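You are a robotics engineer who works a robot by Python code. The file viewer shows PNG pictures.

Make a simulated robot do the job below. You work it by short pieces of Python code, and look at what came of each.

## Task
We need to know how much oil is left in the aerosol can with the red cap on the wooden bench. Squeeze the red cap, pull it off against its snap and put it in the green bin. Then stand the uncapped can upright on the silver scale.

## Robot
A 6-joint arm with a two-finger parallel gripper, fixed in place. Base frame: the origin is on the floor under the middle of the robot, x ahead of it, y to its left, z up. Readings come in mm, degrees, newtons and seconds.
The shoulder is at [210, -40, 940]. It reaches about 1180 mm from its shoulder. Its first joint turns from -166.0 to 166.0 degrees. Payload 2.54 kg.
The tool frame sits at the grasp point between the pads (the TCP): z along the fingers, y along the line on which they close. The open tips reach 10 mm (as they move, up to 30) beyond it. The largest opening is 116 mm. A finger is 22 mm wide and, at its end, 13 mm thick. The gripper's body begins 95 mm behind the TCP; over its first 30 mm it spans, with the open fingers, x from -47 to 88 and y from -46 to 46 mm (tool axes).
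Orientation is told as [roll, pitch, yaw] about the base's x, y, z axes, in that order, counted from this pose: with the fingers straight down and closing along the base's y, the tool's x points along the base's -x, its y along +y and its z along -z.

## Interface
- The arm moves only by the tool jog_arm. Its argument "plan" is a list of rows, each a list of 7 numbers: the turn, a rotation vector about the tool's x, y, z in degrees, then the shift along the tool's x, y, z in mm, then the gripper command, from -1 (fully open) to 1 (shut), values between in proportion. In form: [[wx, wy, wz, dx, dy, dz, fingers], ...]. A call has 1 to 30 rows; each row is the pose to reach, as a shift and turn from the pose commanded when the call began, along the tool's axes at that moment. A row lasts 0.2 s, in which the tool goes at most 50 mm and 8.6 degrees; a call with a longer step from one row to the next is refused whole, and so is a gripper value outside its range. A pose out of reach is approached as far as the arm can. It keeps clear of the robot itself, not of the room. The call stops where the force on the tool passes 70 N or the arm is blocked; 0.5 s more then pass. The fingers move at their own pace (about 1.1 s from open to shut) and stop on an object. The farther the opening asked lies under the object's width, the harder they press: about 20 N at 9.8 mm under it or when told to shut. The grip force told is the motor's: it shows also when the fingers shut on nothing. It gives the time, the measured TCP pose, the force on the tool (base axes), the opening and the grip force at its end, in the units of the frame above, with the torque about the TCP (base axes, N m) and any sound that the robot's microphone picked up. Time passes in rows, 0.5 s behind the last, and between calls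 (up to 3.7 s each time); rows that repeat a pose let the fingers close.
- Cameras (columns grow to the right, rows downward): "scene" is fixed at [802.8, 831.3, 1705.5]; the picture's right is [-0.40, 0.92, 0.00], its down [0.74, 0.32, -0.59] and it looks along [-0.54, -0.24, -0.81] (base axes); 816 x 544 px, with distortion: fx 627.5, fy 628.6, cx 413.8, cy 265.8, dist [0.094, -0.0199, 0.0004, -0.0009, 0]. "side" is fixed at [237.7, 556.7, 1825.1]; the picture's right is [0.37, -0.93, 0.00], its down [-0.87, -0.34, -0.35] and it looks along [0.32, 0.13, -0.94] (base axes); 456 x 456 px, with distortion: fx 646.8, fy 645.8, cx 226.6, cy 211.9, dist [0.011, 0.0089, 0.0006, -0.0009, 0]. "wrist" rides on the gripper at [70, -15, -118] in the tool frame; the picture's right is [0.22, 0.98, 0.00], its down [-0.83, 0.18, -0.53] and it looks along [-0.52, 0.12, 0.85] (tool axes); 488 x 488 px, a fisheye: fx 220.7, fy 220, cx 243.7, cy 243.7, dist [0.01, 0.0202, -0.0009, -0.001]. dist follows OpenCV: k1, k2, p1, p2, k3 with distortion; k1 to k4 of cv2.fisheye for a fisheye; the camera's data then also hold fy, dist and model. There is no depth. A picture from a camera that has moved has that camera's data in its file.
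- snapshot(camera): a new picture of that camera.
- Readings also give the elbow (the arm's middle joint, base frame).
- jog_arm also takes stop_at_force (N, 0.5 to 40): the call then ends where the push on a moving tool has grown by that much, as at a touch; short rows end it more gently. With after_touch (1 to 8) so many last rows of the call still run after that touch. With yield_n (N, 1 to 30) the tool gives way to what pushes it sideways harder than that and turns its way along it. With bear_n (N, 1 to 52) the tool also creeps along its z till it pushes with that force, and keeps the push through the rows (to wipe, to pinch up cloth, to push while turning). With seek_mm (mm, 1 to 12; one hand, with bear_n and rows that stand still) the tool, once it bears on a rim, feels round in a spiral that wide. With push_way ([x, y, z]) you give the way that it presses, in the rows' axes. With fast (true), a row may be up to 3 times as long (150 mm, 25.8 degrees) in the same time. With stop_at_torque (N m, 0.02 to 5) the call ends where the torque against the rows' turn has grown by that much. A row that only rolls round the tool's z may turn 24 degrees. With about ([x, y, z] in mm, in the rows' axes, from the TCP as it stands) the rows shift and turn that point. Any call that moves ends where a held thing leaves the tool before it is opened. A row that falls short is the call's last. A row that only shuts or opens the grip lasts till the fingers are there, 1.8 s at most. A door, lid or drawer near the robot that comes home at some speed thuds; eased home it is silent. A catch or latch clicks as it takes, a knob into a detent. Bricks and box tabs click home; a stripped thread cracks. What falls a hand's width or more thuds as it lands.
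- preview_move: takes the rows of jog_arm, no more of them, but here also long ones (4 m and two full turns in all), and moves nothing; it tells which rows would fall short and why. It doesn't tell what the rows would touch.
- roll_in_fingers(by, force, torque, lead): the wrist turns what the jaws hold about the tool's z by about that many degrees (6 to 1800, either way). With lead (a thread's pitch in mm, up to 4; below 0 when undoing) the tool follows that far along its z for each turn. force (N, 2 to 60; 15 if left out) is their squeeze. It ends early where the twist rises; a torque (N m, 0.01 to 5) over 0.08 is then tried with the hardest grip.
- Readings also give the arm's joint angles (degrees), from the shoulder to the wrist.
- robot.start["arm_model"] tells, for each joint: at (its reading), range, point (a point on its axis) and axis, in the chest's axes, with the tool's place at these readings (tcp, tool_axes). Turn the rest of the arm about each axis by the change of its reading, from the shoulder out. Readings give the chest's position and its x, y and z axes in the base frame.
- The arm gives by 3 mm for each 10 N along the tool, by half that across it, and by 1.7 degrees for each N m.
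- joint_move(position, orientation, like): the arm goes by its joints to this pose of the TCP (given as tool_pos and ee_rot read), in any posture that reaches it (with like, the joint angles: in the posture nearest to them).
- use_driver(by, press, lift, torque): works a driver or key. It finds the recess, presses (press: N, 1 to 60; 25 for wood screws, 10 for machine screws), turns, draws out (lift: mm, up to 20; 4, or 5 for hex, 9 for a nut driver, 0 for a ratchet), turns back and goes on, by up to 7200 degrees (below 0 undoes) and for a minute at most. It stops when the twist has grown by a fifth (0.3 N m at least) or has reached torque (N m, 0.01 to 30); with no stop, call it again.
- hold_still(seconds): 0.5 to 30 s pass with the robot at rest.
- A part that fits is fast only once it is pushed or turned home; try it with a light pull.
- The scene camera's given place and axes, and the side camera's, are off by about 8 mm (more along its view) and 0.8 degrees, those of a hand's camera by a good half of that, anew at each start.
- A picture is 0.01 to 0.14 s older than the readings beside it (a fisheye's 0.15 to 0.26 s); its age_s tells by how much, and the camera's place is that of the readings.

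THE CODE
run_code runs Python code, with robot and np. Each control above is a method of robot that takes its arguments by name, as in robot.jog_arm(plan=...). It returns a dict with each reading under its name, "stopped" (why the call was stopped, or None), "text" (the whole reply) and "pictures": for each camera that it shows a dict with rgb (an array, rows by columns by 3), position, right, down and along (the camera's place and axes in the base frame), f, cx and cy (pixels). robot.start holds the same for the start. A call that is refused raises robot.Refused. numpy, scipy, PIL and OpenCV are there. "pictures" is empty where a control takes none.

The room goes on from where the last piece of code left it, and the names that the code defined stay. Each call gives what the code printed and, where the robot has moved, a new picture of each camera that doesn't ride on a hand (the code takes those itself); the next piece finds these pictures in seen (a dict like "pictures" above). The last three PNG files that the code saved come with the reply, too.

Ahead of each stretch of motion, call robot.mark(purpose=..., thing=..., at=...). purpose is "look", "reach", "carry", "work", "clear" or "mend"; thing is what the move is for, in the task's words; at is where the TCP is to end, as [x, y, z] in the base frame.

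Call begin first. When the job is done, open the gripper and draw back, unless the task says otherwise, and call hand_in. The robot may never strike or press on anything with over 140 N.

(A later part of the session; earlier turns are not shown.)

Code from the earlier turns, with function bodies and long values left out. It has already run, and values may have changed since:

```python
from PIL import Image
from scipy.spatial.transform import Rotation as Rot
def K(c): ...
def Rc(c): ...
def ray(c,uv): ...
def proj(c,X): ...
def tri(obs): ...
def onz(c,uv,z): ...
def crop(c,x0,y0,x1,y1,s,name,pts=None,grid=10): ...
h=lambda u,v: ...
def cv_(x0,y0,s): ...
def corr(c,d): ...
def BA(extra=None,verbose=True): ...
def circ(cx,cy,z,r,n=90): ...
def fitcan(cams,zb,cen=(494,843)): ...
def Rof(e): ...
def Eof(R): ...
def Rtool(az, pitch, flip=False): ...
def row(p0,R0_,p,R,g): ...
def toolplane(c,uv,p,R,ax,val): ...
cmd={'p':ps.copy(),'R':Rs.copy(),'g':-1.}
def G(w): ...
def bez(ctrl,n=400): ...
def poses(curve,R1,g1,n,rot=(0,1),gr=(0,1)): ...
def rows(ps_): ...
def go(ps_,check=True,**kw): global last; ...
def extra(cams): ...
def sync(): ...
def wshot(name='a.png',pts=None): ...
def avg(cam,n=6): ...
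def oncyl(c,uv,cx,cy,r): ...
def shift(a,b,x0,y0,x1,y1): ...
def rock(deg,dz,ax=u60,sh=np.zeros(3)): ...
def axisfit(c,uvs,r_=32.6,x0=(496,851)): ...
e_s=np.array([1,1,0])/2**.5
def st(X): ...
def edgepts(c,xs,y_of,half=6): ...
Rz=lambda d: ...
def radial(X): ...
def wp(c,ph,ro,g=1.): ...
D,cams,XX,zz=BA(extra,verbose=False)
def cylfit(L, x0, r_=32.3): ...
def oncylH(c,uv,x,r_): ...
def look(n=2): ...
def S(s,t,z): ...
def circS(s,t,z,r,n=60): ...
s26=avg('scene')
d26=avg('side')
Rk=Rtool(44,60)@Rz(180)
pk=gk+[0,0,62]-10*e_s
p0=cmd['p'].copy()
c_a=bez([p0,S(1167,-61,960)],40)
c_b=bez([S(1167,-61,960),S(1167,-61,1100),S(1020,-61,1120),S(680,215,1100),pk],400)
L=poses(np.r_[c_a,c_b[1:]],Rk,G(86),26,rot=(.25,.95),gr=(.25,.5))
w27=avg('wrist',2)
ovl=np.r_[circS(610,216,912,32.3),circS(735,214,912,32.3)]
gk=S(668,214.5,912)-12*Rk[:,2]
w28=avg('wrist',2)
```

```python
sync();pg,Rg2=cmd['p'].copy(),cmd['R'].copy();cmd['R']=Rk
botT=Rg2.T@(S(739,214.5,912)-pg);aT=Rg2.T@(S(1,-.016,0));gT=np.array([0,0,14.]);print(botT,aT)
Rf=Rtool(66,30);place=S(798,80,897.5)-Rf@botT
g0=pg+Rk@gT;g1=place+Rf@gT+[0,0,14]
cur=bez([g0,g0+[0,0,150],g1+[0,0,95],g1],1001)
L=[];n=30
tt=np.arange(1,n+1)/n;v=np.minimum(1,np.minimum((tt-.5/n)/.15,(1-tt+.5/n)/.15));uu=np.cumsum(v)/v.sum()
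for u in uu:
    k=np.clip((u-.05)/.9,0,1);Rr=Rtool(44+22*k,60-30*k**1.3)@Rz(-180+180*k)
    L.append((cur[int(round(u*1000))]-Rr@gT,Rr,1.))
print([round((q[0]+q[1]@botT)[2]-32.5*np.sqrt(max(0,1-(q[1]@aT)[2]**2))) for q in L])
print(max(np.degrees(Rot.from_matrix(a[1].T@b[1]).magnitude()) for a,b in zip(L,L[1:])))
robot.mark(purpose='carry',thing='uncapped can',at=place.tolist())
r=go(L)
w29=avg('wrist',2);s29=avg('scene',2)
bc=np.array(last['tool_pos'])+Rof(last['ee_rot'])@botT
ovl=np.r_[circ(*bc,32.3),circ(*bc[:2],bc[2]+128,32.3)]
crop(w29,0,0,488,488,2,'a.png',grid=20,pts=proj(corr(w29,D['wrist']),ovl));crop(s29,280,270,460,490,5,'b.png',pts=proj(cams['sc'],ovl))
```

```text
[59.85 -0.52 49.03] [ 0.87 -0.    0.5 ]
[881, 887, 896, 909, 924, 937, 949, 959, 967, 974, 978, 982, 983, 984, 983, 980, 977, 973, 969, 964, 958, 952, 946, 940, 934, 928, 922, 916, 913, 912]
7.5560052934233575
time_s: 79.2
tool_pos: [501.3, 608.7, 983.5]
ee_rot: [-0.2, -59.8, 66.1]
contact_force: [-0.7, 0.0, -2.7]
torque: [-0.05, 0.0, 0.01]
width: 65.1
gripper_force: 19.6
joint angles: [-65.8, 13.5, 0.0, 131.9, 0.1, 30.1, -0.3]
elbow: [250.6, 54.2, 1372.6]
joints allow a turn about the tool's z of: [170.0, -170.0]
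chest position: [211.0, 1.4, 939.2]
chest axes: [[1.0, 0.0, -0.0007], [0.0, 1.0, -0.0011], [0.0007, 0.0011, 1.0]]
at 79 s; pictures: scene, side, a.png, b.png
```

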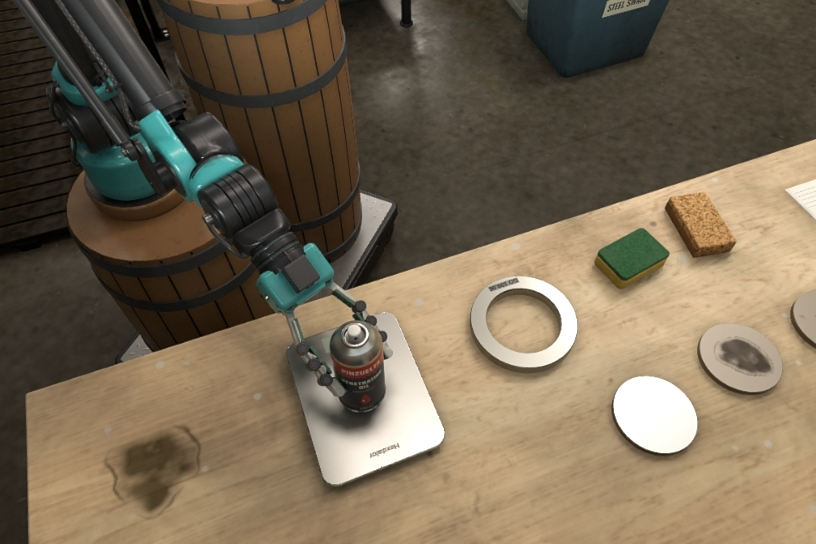

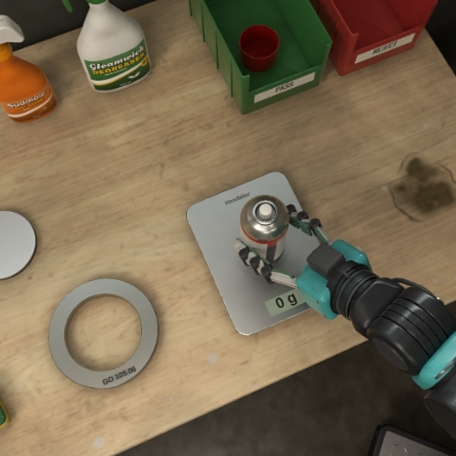

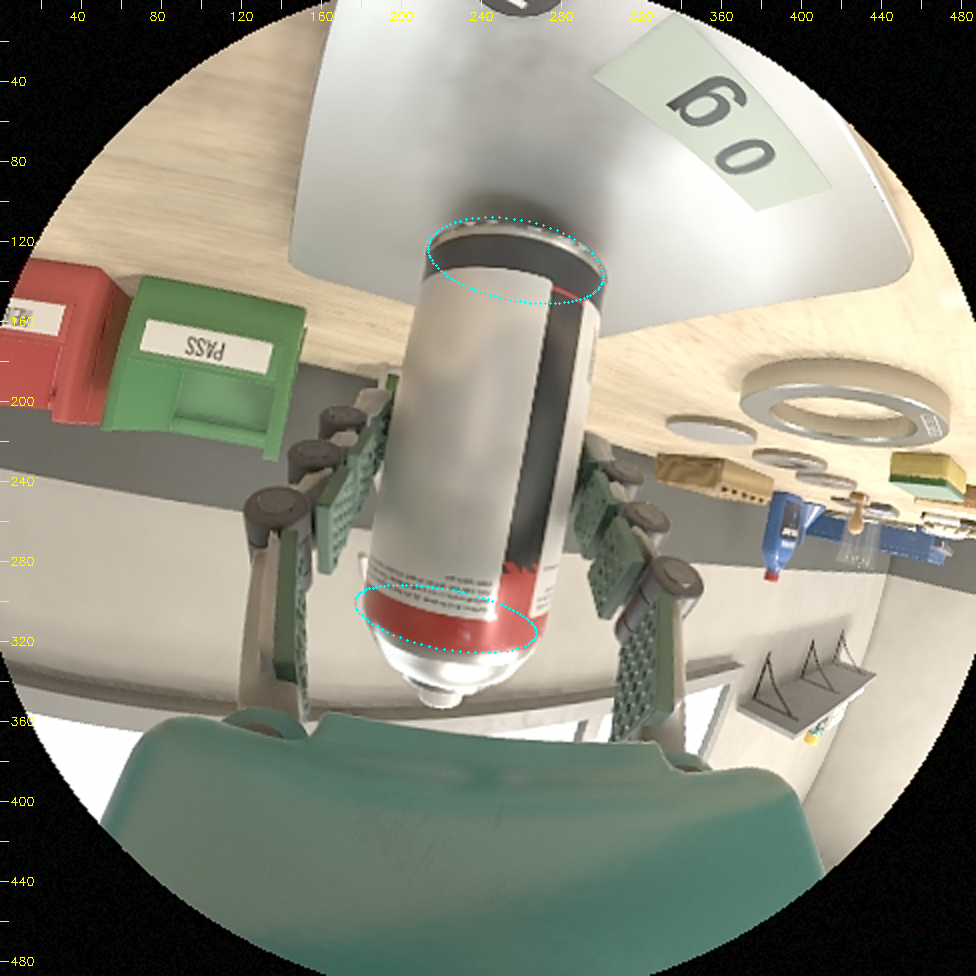

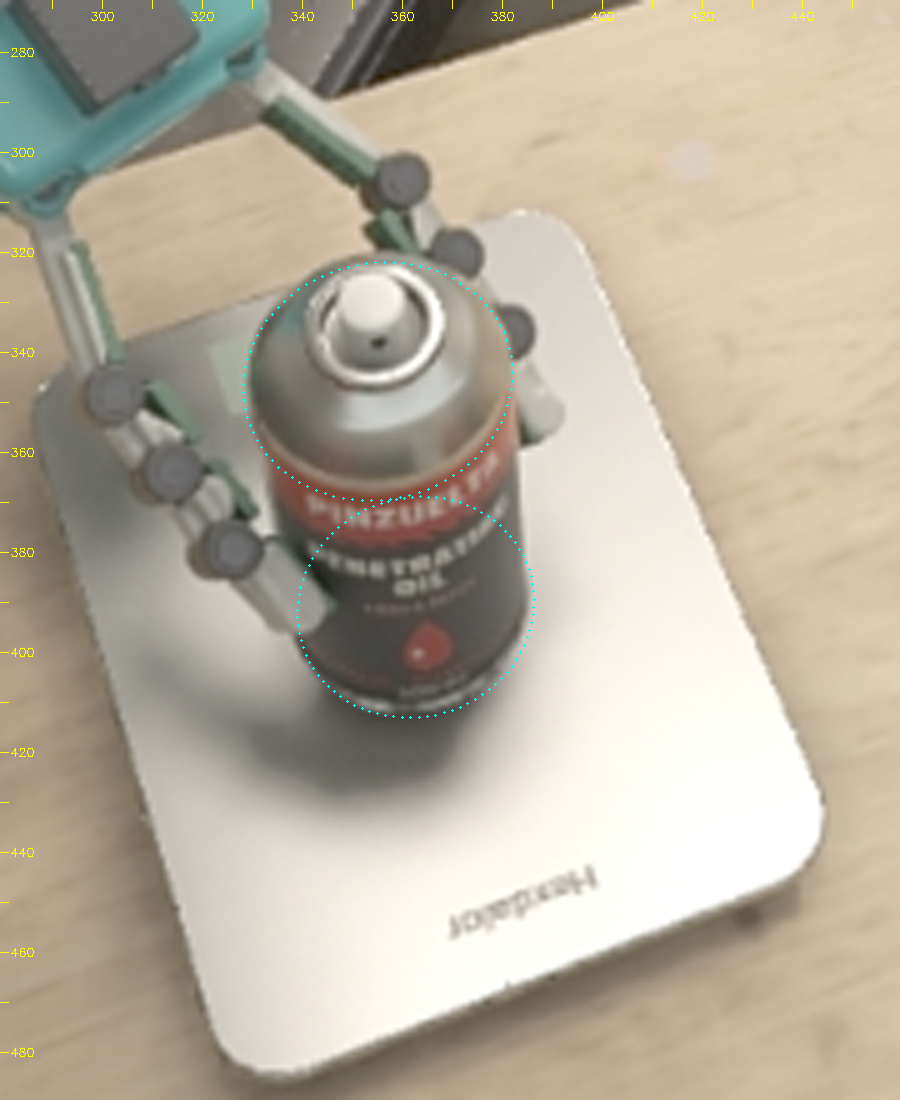

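```python
q=cmd['p'].copy()
r=go([(q-[0,0,d],Rf,1.) for d in (4,8,10.5,12.5,14,15.5,17,18.5,20)],stop_at_force=2.5)
d30=avg('side',2);crop(d30,180,160,380,350,5,'a.png')
```

```text
time_s: 80.8
tool_pos: [502.0, 609.6, 973.4]
ee_rot: [-0.1, -59.9, 66.1]
contact_force: [-0.1, -1.0, -1.6]
torque: [0.02, 0.05, -0.01]
width: 65.1
gripper_force: 19.6
joint angles: [-65.7, 14.6, 0.0, 133.6, 0.3, 30.0, -0.4]
elbow: [255.0, 62.6, 1371.2]
joints allow a turn about the tool's z of: [170.0, -170.0]
chest position: [211.0, 1.3, 939.2]
chest axes: [[1.0, 0.0, -0.0006], [0.0, 1.0, -0.0011], [0.0006, 0.0011, 1.0]]
stopped in row 6: the force on the tool changed by as much as was asked; the commanded pose now lies on the row's line, as far along as the tool got
at 81 s; pictures: scene, side, a.png
```

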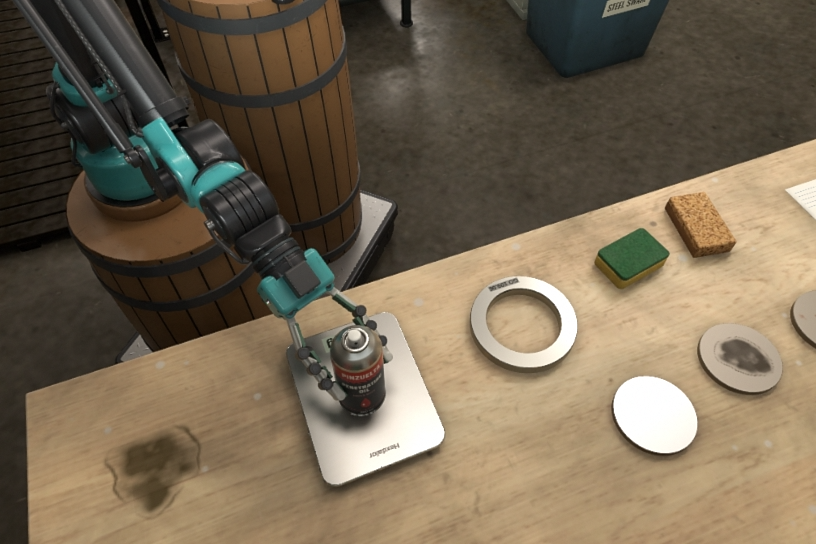

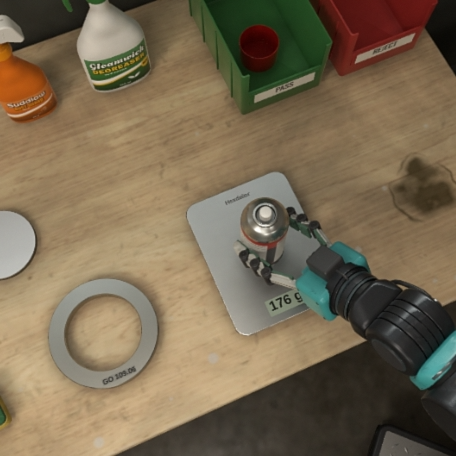

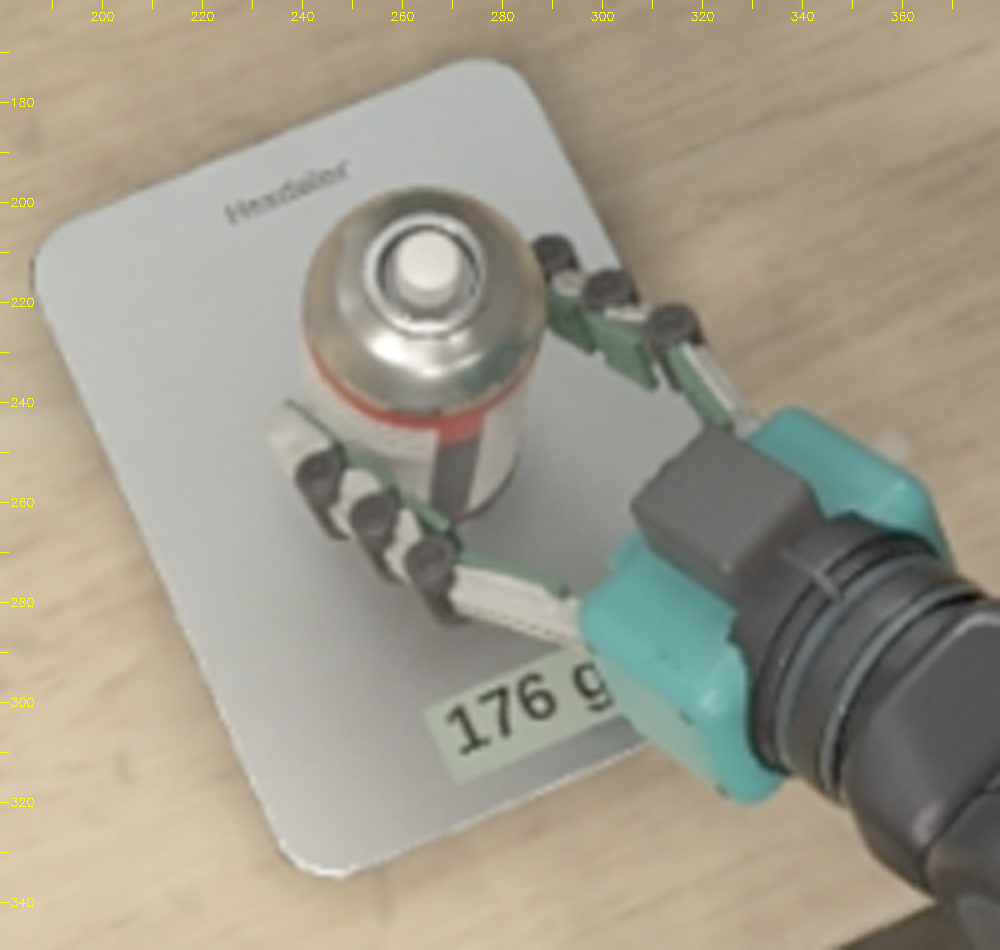

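```python
cmd['R']=Rf;cmd['g']=1.;q=cmd['p'].copy();end=q-105*Rf[:,2]+[0,0,75]
robot.mark(purpose='clear',thing='uncapped can',at=end.tolist())
L=[(q,Rf,-1.)]+[(p_,R_,-1.) for p_,R_,_ in poses(bez([q,q-85*Rf[:,2],end]),Rtool(66,42),-1.,9)]
r=go(L)
d31=avg('side',3);crop(d31,180,160,380,350,5,'a.png')
s31=avg('scene',3);crop(s31,270,270,460,490,4,'b.png')
```

```text
time_s: 84.5
tool_pos: [465.7, 526.6, 1101.5]
ee_rot: [0.4, -48.0, 65.6]
contact_force: [0.0, 0.3, 0.0]
torque: [-0.01, 0.02, -0.01]
width: 116.0
gripper_force: 0.2
joint angles: [-65.5, -5.0, 0.0, 107.2, 0.9, 42.0, -0.7]
elbow: [196.2, -73.3, 1385.2]
joints allow a turn about the tool's z of: [170.0, -170.0]
chest position: [211.7, 0.7, 938.2]
chest axes: [[1.0, 0.0, -0.0005], [0.0, 1.0, -0.0006], [0.0005, 0.0006, 1.0]]
at 85 s; pictures: scene, side, a.png, b.png
```

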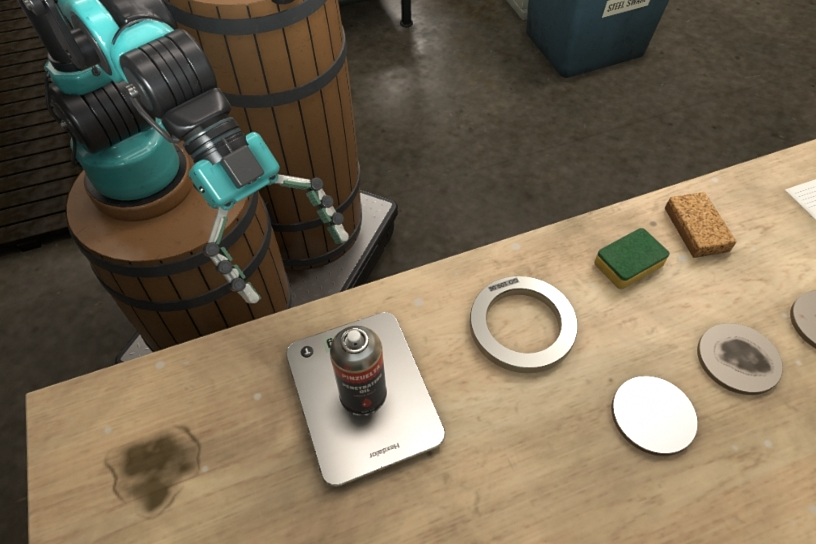

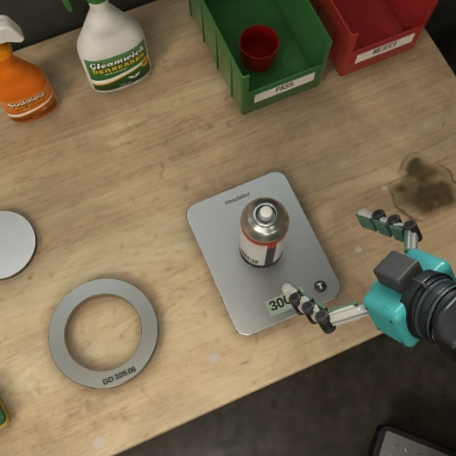

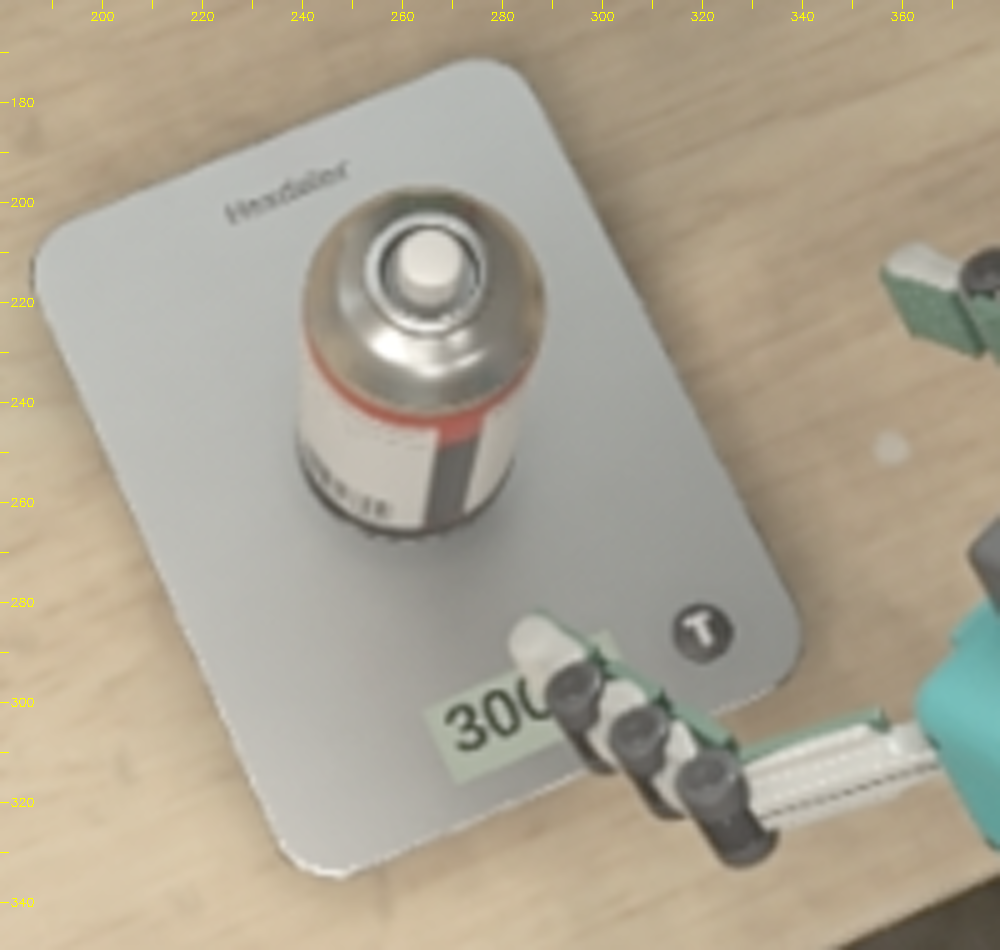

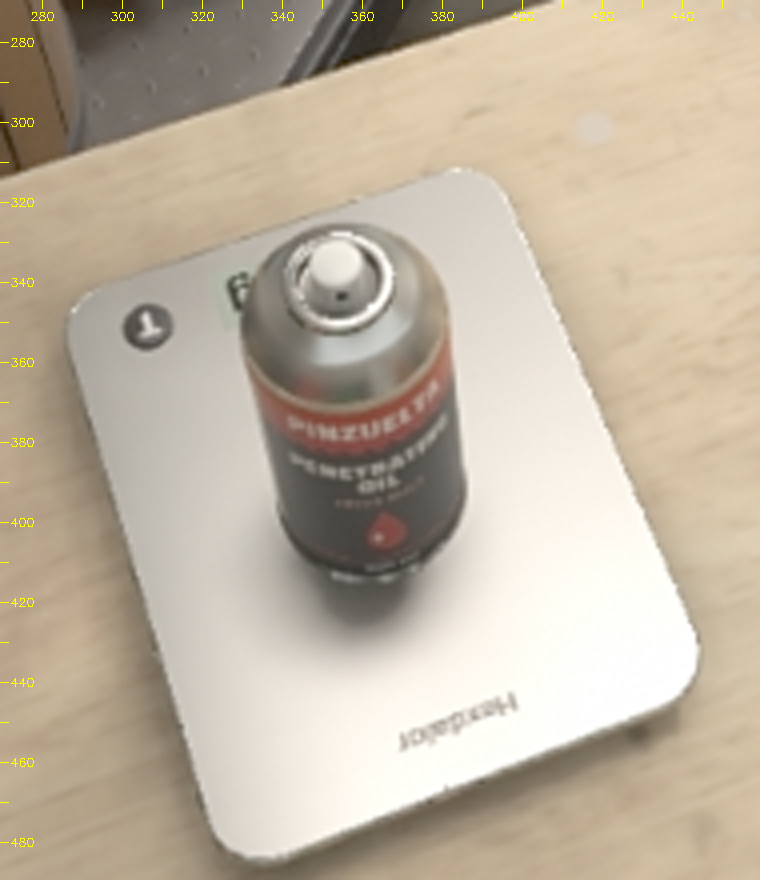

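```python
w32=avg('wrist',4);crop(w32,150,20,370,260,4,'a.png',grid=0);Image.open('a.png').rotate(180).save('a.png')
```

```text
at 85 s; pictures: a.png
```

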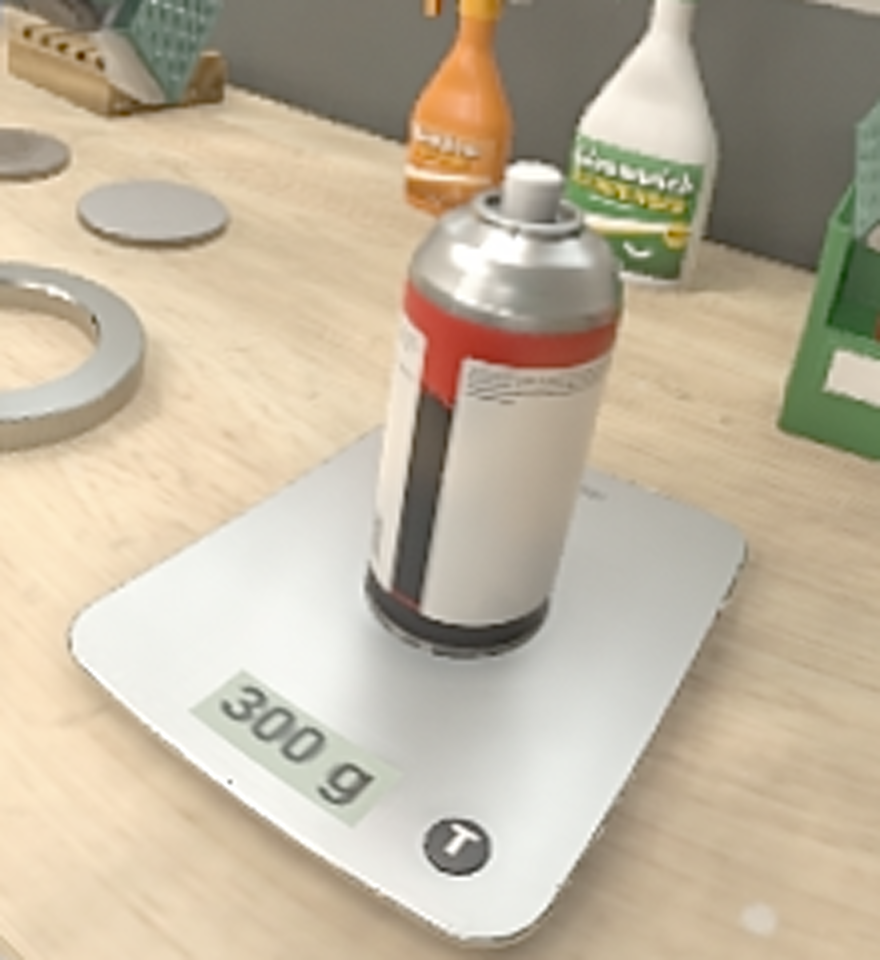

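Request:
hand_in()

```text
Handed in.
```

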